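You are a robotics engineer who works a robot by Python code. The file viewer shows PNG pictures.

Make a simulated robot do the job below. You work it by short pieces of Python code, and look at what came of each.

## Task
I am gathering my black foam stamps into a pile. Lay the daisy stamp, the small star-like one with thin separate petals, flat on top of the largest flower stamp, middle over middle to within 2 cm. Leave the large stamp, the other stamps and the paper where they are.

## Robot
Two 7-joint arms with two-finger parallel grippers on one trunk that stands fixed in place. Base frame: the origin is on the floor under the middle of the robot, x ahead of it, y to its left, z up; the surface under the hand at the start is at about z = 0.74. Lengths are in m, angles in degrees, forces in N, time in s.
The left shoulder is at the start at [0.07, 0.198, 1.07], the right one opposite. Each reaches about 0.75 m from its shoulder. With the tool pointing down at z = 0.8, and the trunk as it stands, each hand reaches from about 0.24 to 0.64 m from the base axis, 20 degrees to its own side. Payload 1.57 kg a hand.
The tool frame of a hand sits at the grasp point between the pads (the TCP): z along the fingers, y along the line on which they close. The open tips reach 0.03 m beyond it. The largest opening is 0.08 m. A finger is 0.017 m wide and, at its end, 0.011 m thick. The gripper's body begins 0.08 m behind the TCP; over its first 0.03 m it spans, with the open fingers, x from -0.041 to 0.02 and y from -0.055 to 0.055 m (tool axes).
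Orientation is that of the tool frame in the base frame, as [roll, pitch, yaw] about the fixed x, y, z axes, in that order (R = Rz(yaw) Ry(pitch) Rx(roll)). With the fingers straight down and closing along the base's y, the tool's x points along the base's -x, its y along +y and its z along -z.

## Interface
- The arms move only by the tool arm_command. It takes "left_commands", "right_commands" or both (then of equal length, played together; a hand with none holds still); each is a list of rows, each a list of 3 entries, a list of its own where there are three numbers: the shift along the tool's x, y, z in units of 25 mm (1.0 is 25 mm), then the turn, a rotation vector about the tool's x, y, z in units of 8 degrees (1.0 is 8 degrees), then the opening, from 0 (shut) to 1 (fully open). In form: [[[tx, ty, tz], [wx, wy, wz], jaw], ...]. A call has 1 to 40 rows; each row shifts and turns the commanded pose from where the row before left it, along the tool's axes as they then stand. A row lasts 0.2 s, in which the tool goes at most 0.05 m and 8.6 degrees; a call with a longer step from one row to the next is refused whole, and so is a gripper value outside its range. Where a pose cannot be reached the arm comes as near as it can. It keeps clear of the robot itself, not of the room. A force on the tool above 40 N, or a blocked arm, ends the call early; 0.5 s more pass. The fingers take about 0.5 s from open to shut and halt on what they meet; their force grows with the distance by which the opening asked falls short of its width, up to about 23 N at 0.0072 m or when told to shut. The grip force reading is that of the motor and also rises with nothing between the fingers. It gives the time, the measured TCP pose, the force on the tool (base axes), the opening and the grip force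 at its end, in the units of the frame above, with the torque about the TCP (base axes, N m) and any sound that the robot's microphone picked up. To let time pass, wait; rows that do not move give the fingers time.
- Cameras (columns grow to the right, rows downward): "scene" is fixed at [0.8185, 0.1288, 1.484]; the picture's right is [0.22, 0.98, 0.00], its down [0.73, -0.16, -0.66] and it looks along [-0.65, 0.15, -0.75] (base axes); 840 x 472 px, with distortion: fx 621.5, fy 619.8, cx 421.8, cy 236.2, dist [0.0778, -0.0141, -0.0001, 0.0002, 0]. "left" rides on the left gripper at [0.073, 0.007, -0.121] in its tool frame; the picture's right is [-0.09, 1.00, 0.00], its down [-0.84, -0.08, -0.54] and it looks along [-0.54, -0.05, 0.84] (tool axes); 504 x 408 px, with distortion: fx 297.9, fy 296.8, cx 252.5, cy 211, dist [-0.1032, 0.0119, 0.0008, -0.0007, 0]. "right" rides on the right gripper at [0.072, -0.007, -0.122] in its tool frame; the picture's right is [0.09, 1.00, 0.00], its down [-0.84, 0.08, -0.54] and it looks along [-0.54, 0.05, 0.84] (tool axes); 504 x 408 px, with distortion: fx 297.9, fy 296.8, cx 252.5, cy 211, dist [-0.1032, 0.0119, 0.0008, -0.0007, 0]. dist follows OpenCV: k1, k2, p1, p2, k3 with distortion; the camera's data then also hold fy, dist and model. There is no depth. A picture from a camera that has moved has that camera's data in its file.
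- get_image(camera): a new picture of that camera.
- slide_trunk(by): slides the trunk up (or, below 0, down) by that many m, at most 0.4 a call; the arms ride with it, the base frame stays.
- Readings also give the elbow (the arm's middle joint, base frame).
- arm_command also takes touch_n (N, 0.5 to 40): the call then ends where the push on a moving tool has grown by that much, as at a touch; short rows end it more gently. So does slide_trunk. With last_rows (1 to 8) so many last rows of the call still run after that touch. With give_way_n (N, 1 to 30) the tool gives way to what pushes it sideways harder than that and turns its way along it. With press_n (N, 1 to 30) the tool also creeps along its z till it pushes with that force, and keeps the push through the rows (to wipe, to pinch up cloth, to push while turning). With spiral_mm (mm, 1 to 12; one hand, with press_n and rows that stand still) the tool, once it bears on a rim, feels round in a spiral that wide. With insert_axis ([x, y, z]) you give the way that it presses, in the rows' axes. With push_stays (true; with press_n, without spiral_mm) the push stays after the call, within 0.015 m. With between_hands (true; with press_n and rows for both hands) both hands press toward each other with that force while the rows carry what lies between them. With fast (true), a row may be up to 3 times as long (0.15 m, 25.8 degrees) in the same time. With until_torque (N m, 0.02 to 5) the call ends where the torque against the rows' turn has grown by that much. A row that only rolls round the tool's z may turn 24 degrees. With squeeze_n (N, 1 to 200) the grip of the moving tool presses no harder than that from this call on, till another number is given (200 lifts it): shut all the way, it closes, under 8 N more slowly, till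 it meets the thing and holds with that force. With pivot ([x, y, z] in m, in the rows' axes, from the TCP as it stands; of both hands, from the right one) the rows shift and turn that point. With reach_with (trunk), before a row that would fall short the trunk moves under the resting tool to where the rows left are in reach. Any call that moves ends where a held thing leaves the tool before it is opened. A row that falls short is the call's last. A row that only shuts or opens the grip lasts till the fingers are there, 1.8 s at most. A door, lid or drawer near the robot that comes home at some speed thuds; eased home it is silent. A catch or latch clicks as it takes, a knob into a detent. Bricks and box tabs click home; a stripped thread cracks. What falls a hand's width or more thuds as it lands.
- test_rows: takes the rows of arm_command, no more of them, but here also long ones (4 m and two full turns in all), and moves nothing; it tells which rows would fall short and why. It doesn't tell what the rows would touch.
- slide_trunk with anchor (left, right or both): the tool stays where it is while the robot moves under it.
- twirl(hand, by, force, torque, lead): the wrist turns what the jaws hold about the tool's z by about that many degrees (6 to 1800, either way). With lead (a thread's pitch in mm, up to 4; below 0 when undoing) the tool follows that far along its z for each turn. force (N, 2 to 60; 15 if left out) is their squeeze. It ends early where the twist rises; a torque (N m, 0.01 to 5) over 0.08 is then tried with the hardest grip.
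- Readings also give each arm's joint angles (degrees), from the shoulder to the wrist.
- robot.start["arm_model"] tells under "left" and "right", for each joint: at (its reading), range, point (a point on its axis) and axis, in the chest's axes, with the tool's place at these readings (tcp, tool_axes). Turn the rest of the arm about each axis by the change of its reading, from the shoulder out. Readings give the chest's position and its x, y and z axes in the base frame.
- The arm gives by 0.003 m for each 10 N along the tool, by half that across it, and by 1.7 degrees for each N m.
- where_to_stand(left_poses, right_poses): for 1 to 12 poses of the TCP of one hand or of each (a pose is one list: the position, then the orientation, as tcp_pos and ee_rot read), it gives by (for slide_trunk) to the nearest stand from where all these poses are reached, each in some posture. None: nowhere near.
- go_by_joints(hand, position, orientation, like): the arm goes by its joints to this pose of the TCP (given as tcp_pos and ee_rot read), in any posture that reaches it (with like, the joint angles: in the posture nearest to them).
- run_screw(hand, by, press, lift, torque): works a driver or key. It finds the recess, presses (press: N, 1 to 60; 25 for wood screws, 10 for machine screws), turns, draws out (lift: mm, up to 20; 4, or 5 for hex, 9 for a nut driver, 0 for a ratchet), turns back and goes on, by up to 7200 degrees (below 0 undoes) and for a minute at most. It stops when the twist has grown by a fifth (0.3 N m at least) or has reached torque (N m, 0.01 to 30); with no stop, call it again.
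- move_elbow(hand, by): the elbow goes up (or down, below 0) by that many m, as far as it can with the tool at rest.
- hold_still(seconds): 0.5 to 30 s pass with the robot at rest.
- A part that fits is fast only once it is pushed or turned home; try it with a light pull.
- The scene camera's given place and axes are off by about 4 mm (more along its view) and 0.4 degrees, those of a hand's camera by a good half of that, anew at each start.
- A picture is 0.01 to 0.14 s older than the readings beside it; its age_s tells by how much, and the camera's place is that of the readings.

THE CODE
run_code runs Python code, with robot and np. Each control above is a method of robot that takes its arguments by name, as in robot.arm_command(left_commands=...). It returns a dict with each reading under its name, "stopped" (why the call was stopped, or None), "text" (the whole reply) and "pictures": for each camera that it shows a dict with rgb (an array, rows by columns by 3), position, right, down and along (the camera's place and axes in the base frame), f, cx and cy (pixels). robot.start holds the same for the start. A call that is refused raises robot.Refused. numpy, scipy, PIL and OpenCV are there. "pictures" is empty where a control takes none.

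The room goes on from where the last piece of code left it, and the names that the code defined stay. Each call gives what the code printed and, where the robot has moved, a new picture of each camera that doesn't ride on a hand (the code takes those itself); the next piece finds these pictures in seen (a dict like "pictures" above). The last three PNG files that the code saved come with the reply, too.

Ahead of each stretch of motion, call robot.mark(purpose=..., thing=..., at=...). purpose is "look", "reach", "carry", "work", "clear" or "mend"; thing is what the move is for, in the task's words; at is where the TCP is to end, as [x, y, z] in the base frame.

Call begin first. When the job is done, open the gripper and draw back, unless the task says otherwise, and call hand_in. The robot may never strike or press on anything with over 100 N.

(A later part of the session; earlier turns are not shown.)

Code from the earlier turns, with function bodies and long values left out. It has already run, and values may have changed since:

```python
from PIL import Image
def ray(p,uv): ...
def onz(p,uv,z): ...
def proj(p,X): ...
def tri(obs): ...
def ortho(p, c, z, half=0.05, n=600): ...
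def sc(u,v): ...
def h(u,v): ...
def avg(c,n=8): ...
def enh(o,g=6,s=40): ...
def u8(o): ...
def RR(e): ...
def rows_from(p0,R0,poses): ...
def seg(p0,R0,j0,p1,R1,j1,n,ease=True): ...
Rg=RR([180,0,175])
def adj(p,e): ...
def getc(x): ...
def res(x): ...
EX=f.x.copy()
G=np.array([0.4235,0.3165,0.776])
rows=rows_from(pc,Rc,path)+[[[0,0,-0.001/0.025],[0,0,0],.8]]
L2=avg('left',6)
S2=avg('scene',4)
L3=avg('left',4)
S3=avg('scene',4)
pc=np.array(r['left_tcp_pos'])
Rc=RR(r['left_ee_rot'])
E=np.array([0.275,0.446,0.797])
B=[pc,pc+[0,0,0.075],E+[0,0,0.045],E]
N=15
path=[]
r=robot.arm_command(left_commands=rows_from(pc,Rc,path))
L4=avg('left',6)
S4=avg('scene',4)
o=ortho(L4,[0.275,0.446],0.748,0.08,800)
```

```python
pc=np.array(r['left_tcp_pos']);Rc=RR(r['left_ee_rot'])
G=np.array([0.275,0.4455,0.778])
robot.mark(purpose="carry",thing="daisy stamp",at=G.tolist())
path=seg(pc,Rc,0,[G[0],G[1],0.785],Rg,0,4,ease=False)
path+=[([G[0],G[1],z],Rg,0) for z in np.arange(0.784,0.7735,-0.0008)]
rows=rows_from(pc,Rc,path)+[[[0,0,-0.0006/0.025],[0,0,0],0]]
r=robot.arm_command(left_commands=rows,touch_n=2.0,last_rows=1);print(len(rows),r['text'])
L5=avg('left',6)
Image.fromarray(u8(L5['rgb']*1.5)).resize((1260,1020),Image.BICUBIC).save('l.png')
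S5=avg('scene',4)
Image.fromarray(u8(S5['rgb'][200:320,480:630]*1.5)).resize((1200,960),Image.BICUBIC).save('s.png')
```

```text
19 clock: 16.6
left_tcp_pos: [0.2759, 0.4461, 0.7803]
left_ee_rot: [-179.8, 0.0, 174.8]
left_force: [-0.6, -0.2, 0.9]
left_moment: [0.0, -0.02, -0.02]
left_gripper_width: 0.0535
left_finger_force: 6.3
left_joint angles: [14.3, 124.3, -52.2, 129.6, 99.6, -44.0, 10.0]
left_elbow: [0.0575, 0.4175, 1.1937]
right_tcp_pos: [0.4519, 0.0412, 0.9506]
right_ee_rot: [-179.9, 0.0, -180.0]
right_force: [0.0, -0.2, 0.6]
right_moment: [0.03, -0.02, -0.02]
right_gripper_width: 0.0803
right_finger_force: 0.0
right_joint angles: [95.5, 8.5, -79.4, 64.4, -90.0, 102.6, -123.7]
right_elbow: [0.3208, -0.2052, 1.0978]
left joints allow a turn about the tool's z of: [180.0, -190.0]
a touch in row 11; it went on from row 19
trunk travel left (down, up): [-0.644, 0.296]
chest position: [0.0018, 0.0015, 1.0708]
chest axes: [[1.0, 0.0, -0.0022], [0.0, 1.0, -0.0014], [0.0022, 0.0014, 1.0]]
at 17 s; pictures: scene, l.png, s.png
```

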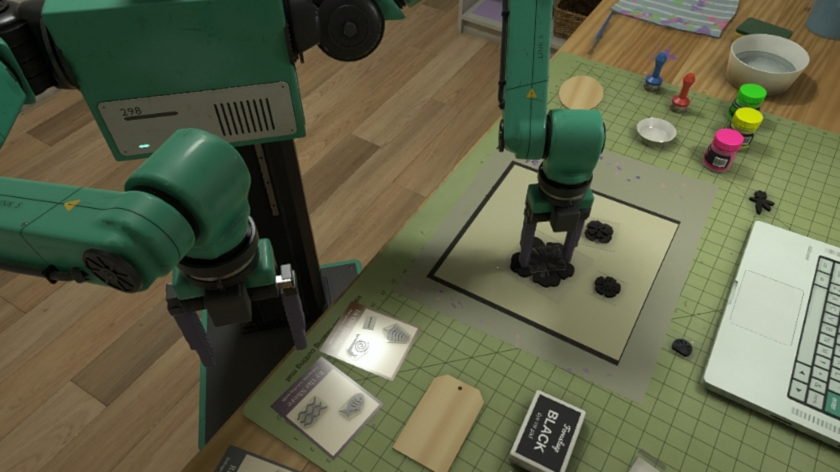

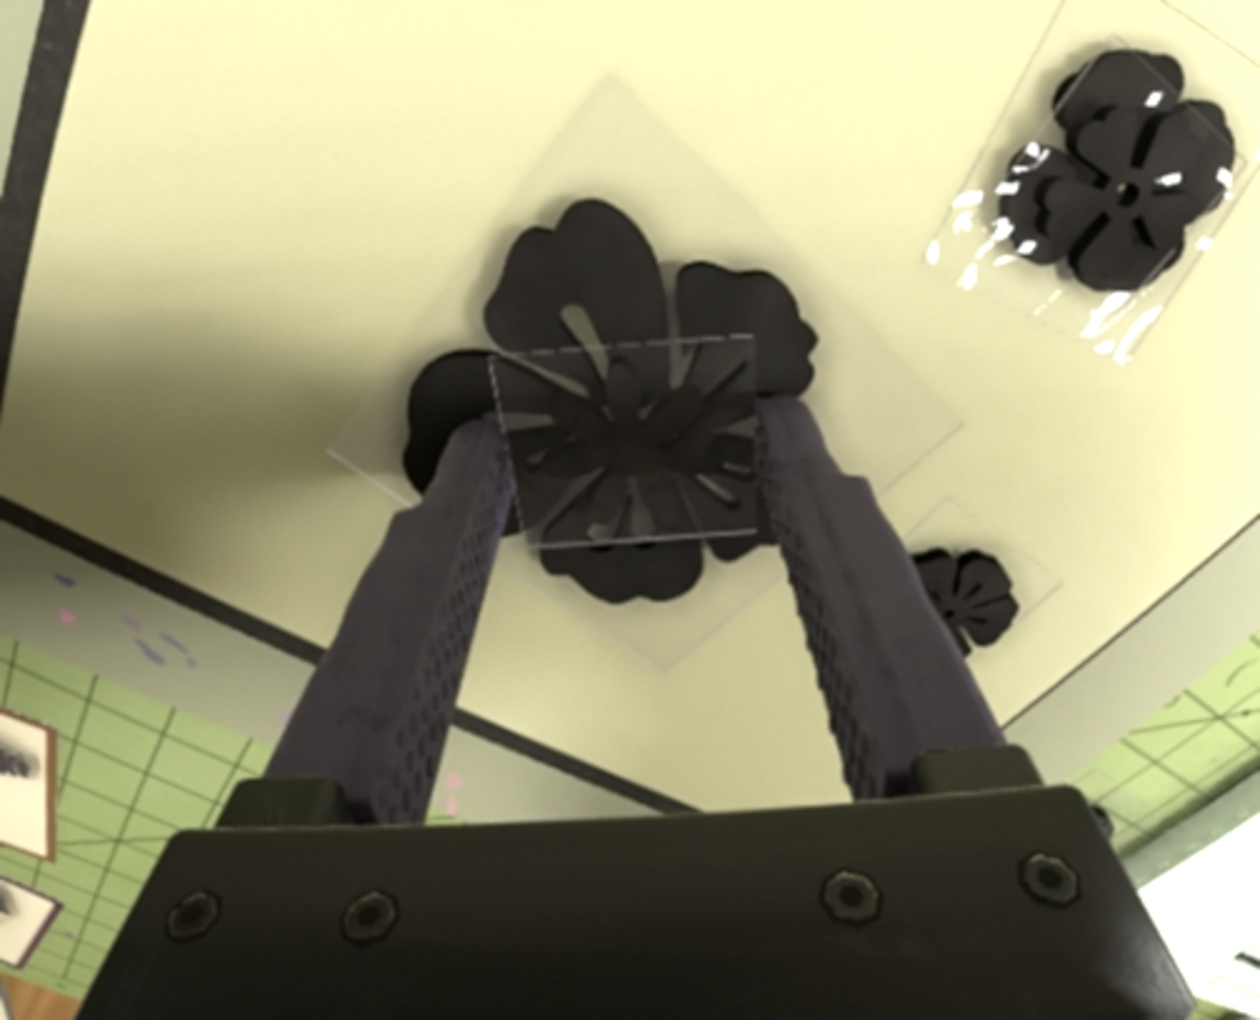

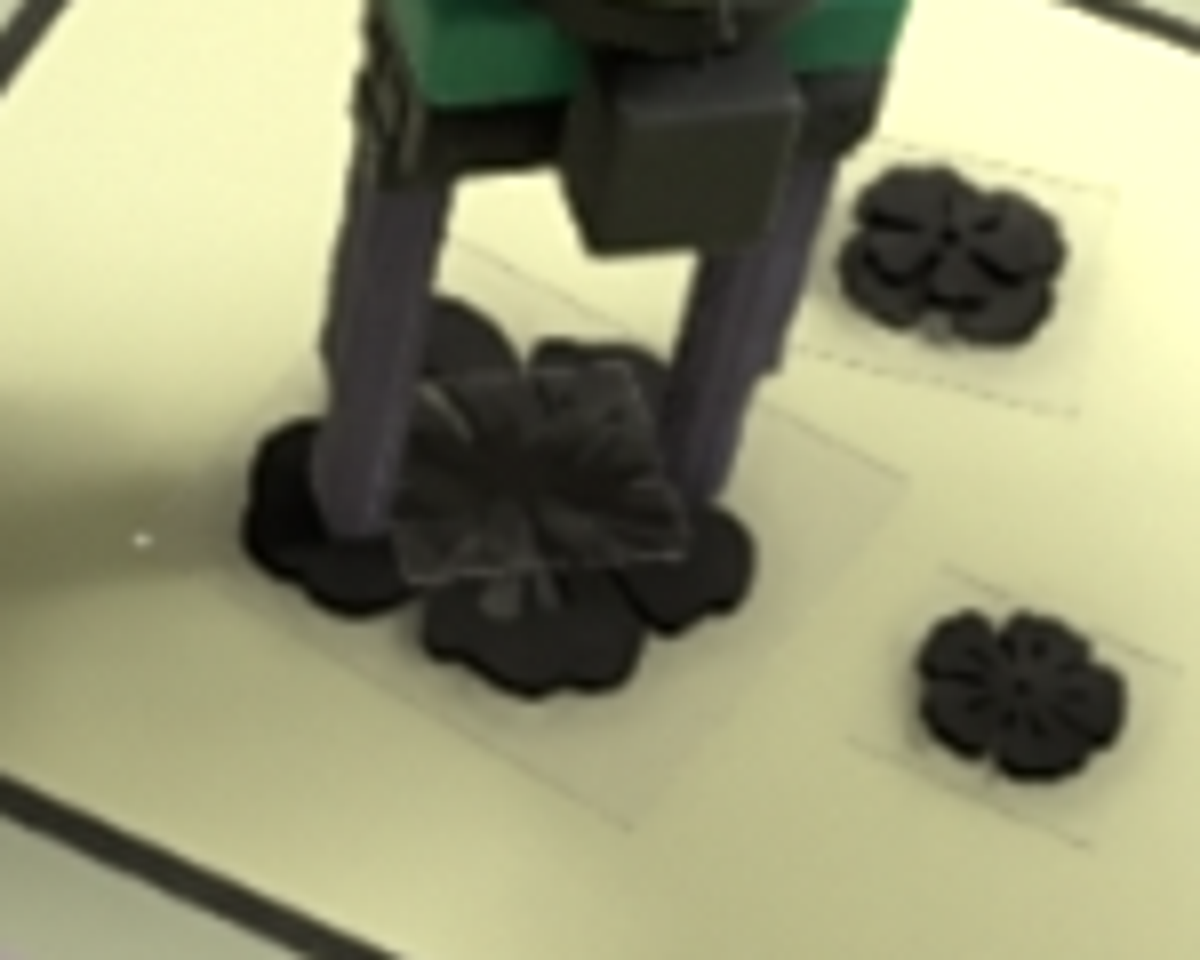

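```python
pc=np.array(r['left_tcp_pos']);Rc=RR(r['left_ee_rot'])
U=pc+[0,0,0.13]
robot.mark(purpose="clear",thing="daisy stamp",at=U.tolist())
path=[(pc,Rc,0.85)]+seg(pc,Rc,.85,U,Rc,1.0,8)
r=robot.arm_command(left_commands=rows_from(pc,Rc,path));print(r['text'])
L6=avg('left',6);S6=avg('scene',6)
Image.fromarray(u8(L6['rgb']*1.5)).resize((1260,1020),Image.BICUBIC).save('l.png')
Image.fromarray(u8(S6['rgb'][200:320,480:630]*1.6)).resize((1200,960),Image.BICUBIC).save('s.png')
Image.fromarray(np.hstack([u8(np.clip(ortho(p,[0.275,0.446],0.752,0.08,800),0,255)**0.6*12) for p in(L6,adj(S6,EX[5:11]))])).save('o.png')
```

```text
clock: 19.2
left_tcp_pos: [0.2747, 0.4457, 0.9111]
left_ee_rot: [-179.9, 0.2, 174.8]
left_force: [-0.5, -0.3, 0.1]
left_moment: [0.02, -0.01, -0.03]
left_gripper_width: 0.0795
left_finger_force: 0.0
left_joint angles: [33.1, 135.5, -43.0, 130.2, 119.6, -66.9, -0.2]
left_elbow: [-0.0034, 0.3859, 1.2215]
right_tcp_pos: [0.452, 0.0412, 0.9505]
right_ee_rot: [-179.9, 0.0, -180.0]
right_force: [-0.2, -0.6, 0.1]
right_moment: [-0.03, -0.05, 0.03]
right_gripper_width: 0.0803
right_finger_force: 0.1
right_joint angles: [95.5, 8.5, -79.4, 64.3, -90.0, 102.6, -123.7]
right_elbow: [0.3208, -0.2052, 1.0978]
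left joints allow a turn about the tool's z of: [180.0, -180.0]
trunk travel left (down, up): [-0.644, 0.296]
chest position: [0.0018, 0.0013, 1.0707]
chest axes: [[1.0, 0.0, -0.0021], [0.0, 1.0, -0.0013], [0.0021, 0.0013, 1.0]]
at 19 s; pictures: scene, l.png, s.png, o.png
```

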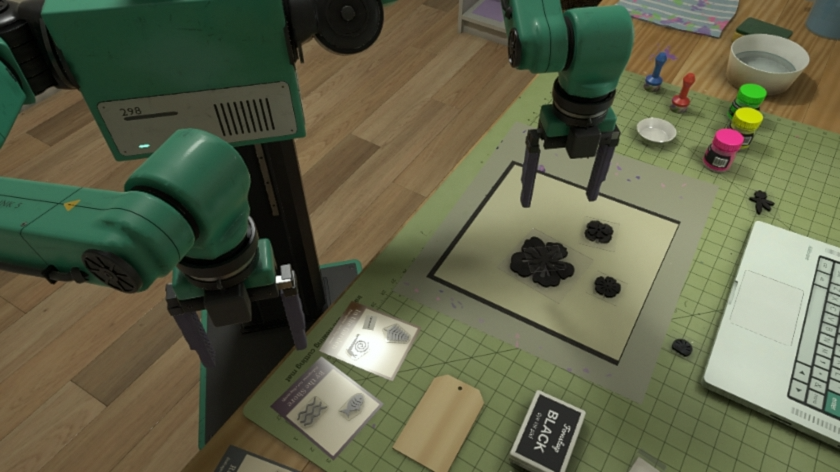

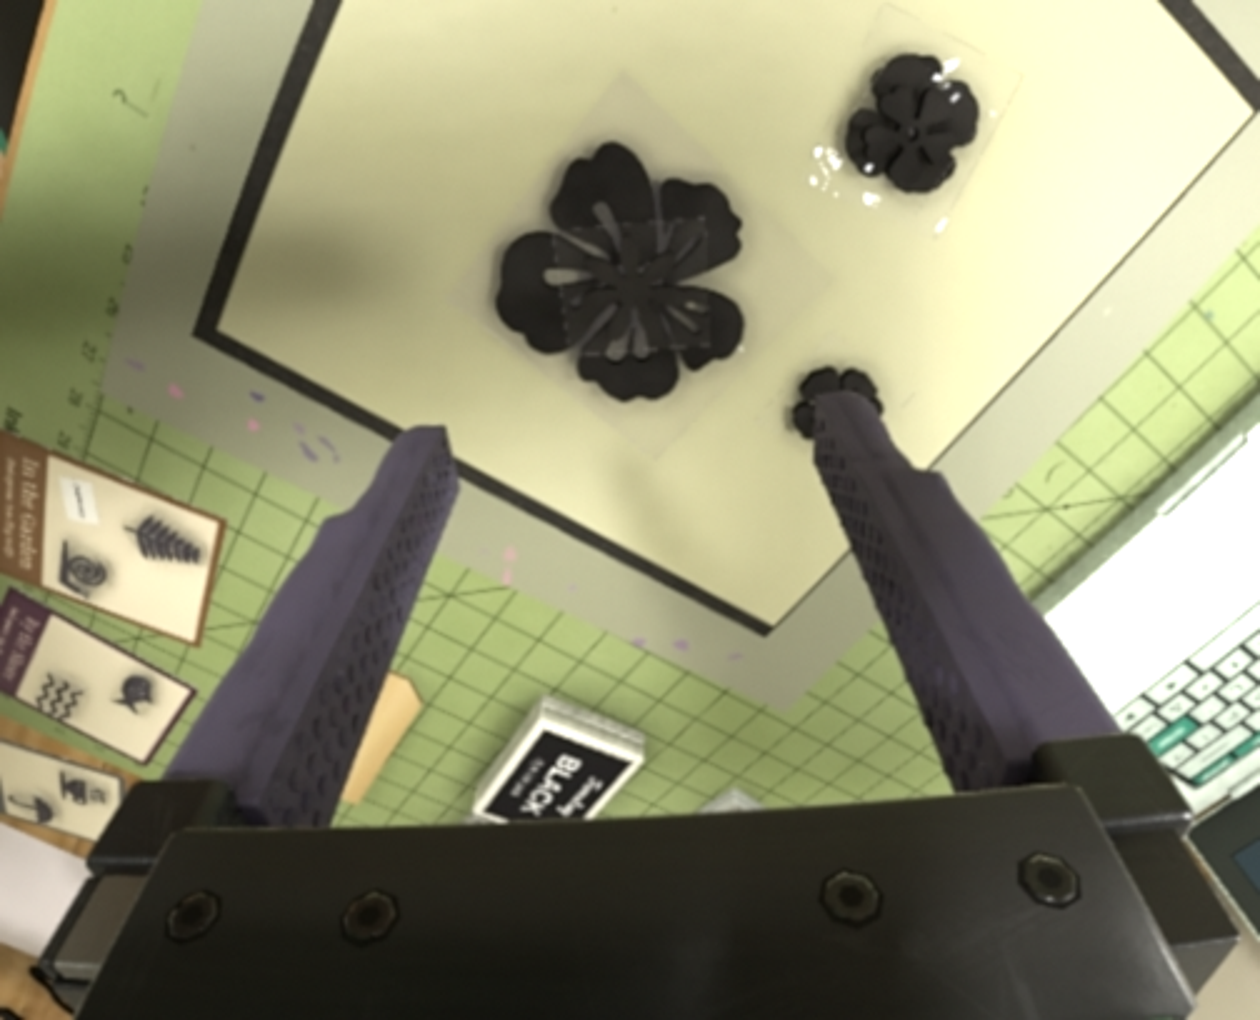

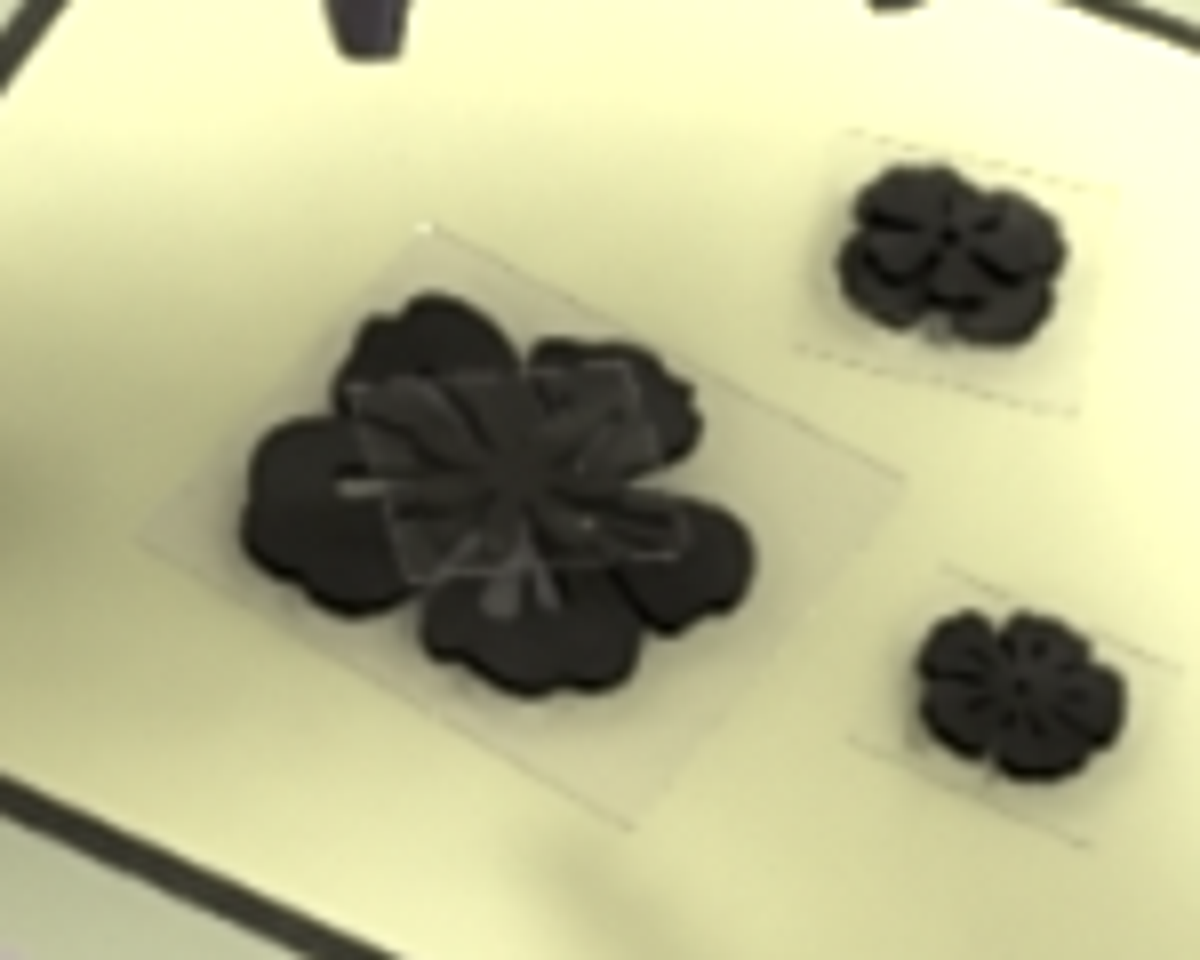

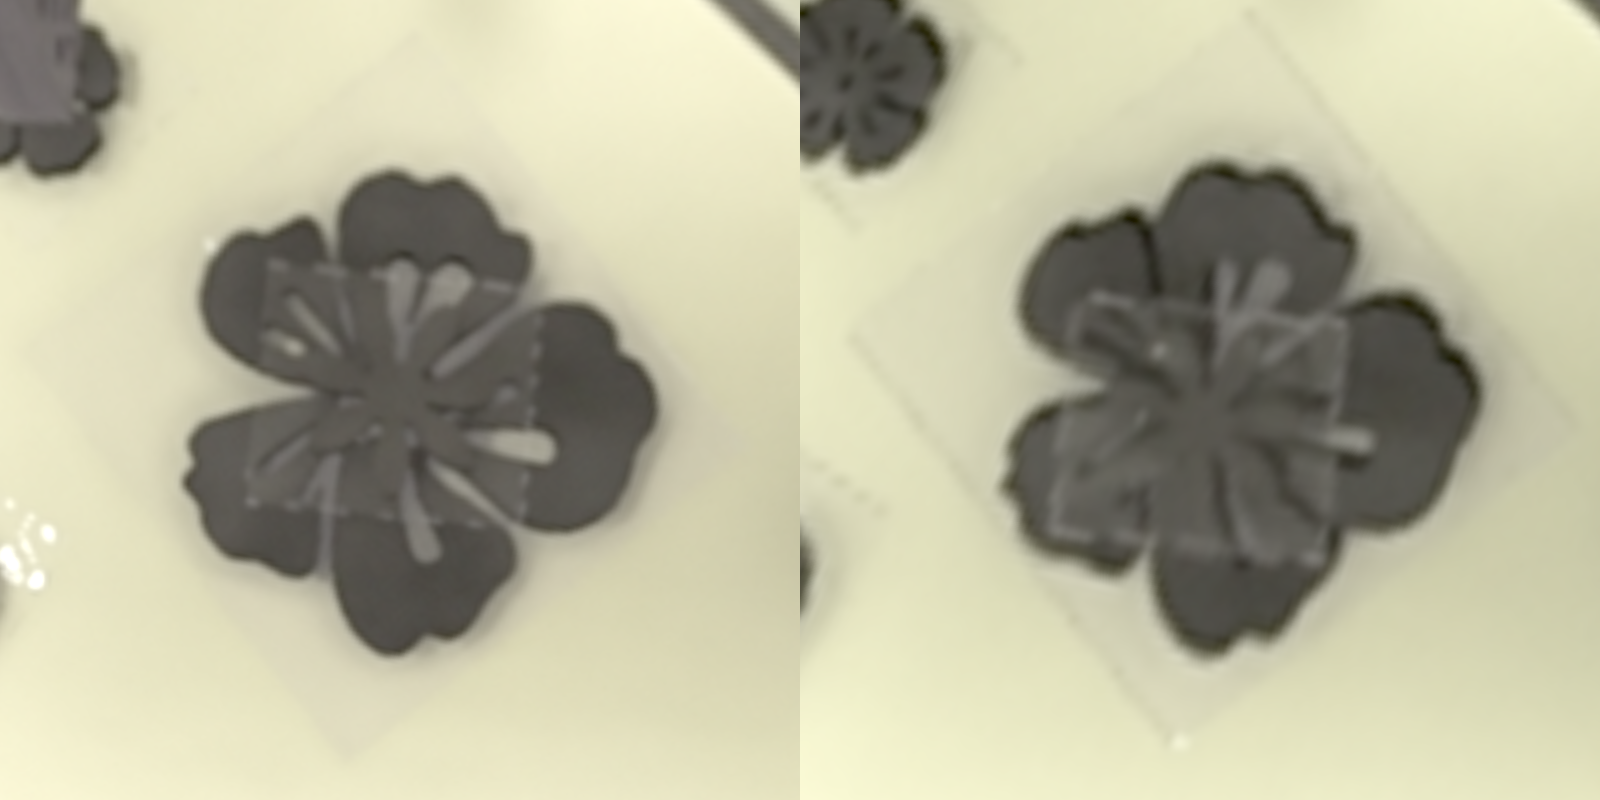

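Request:
hand_in()

```text
Handed in.
```

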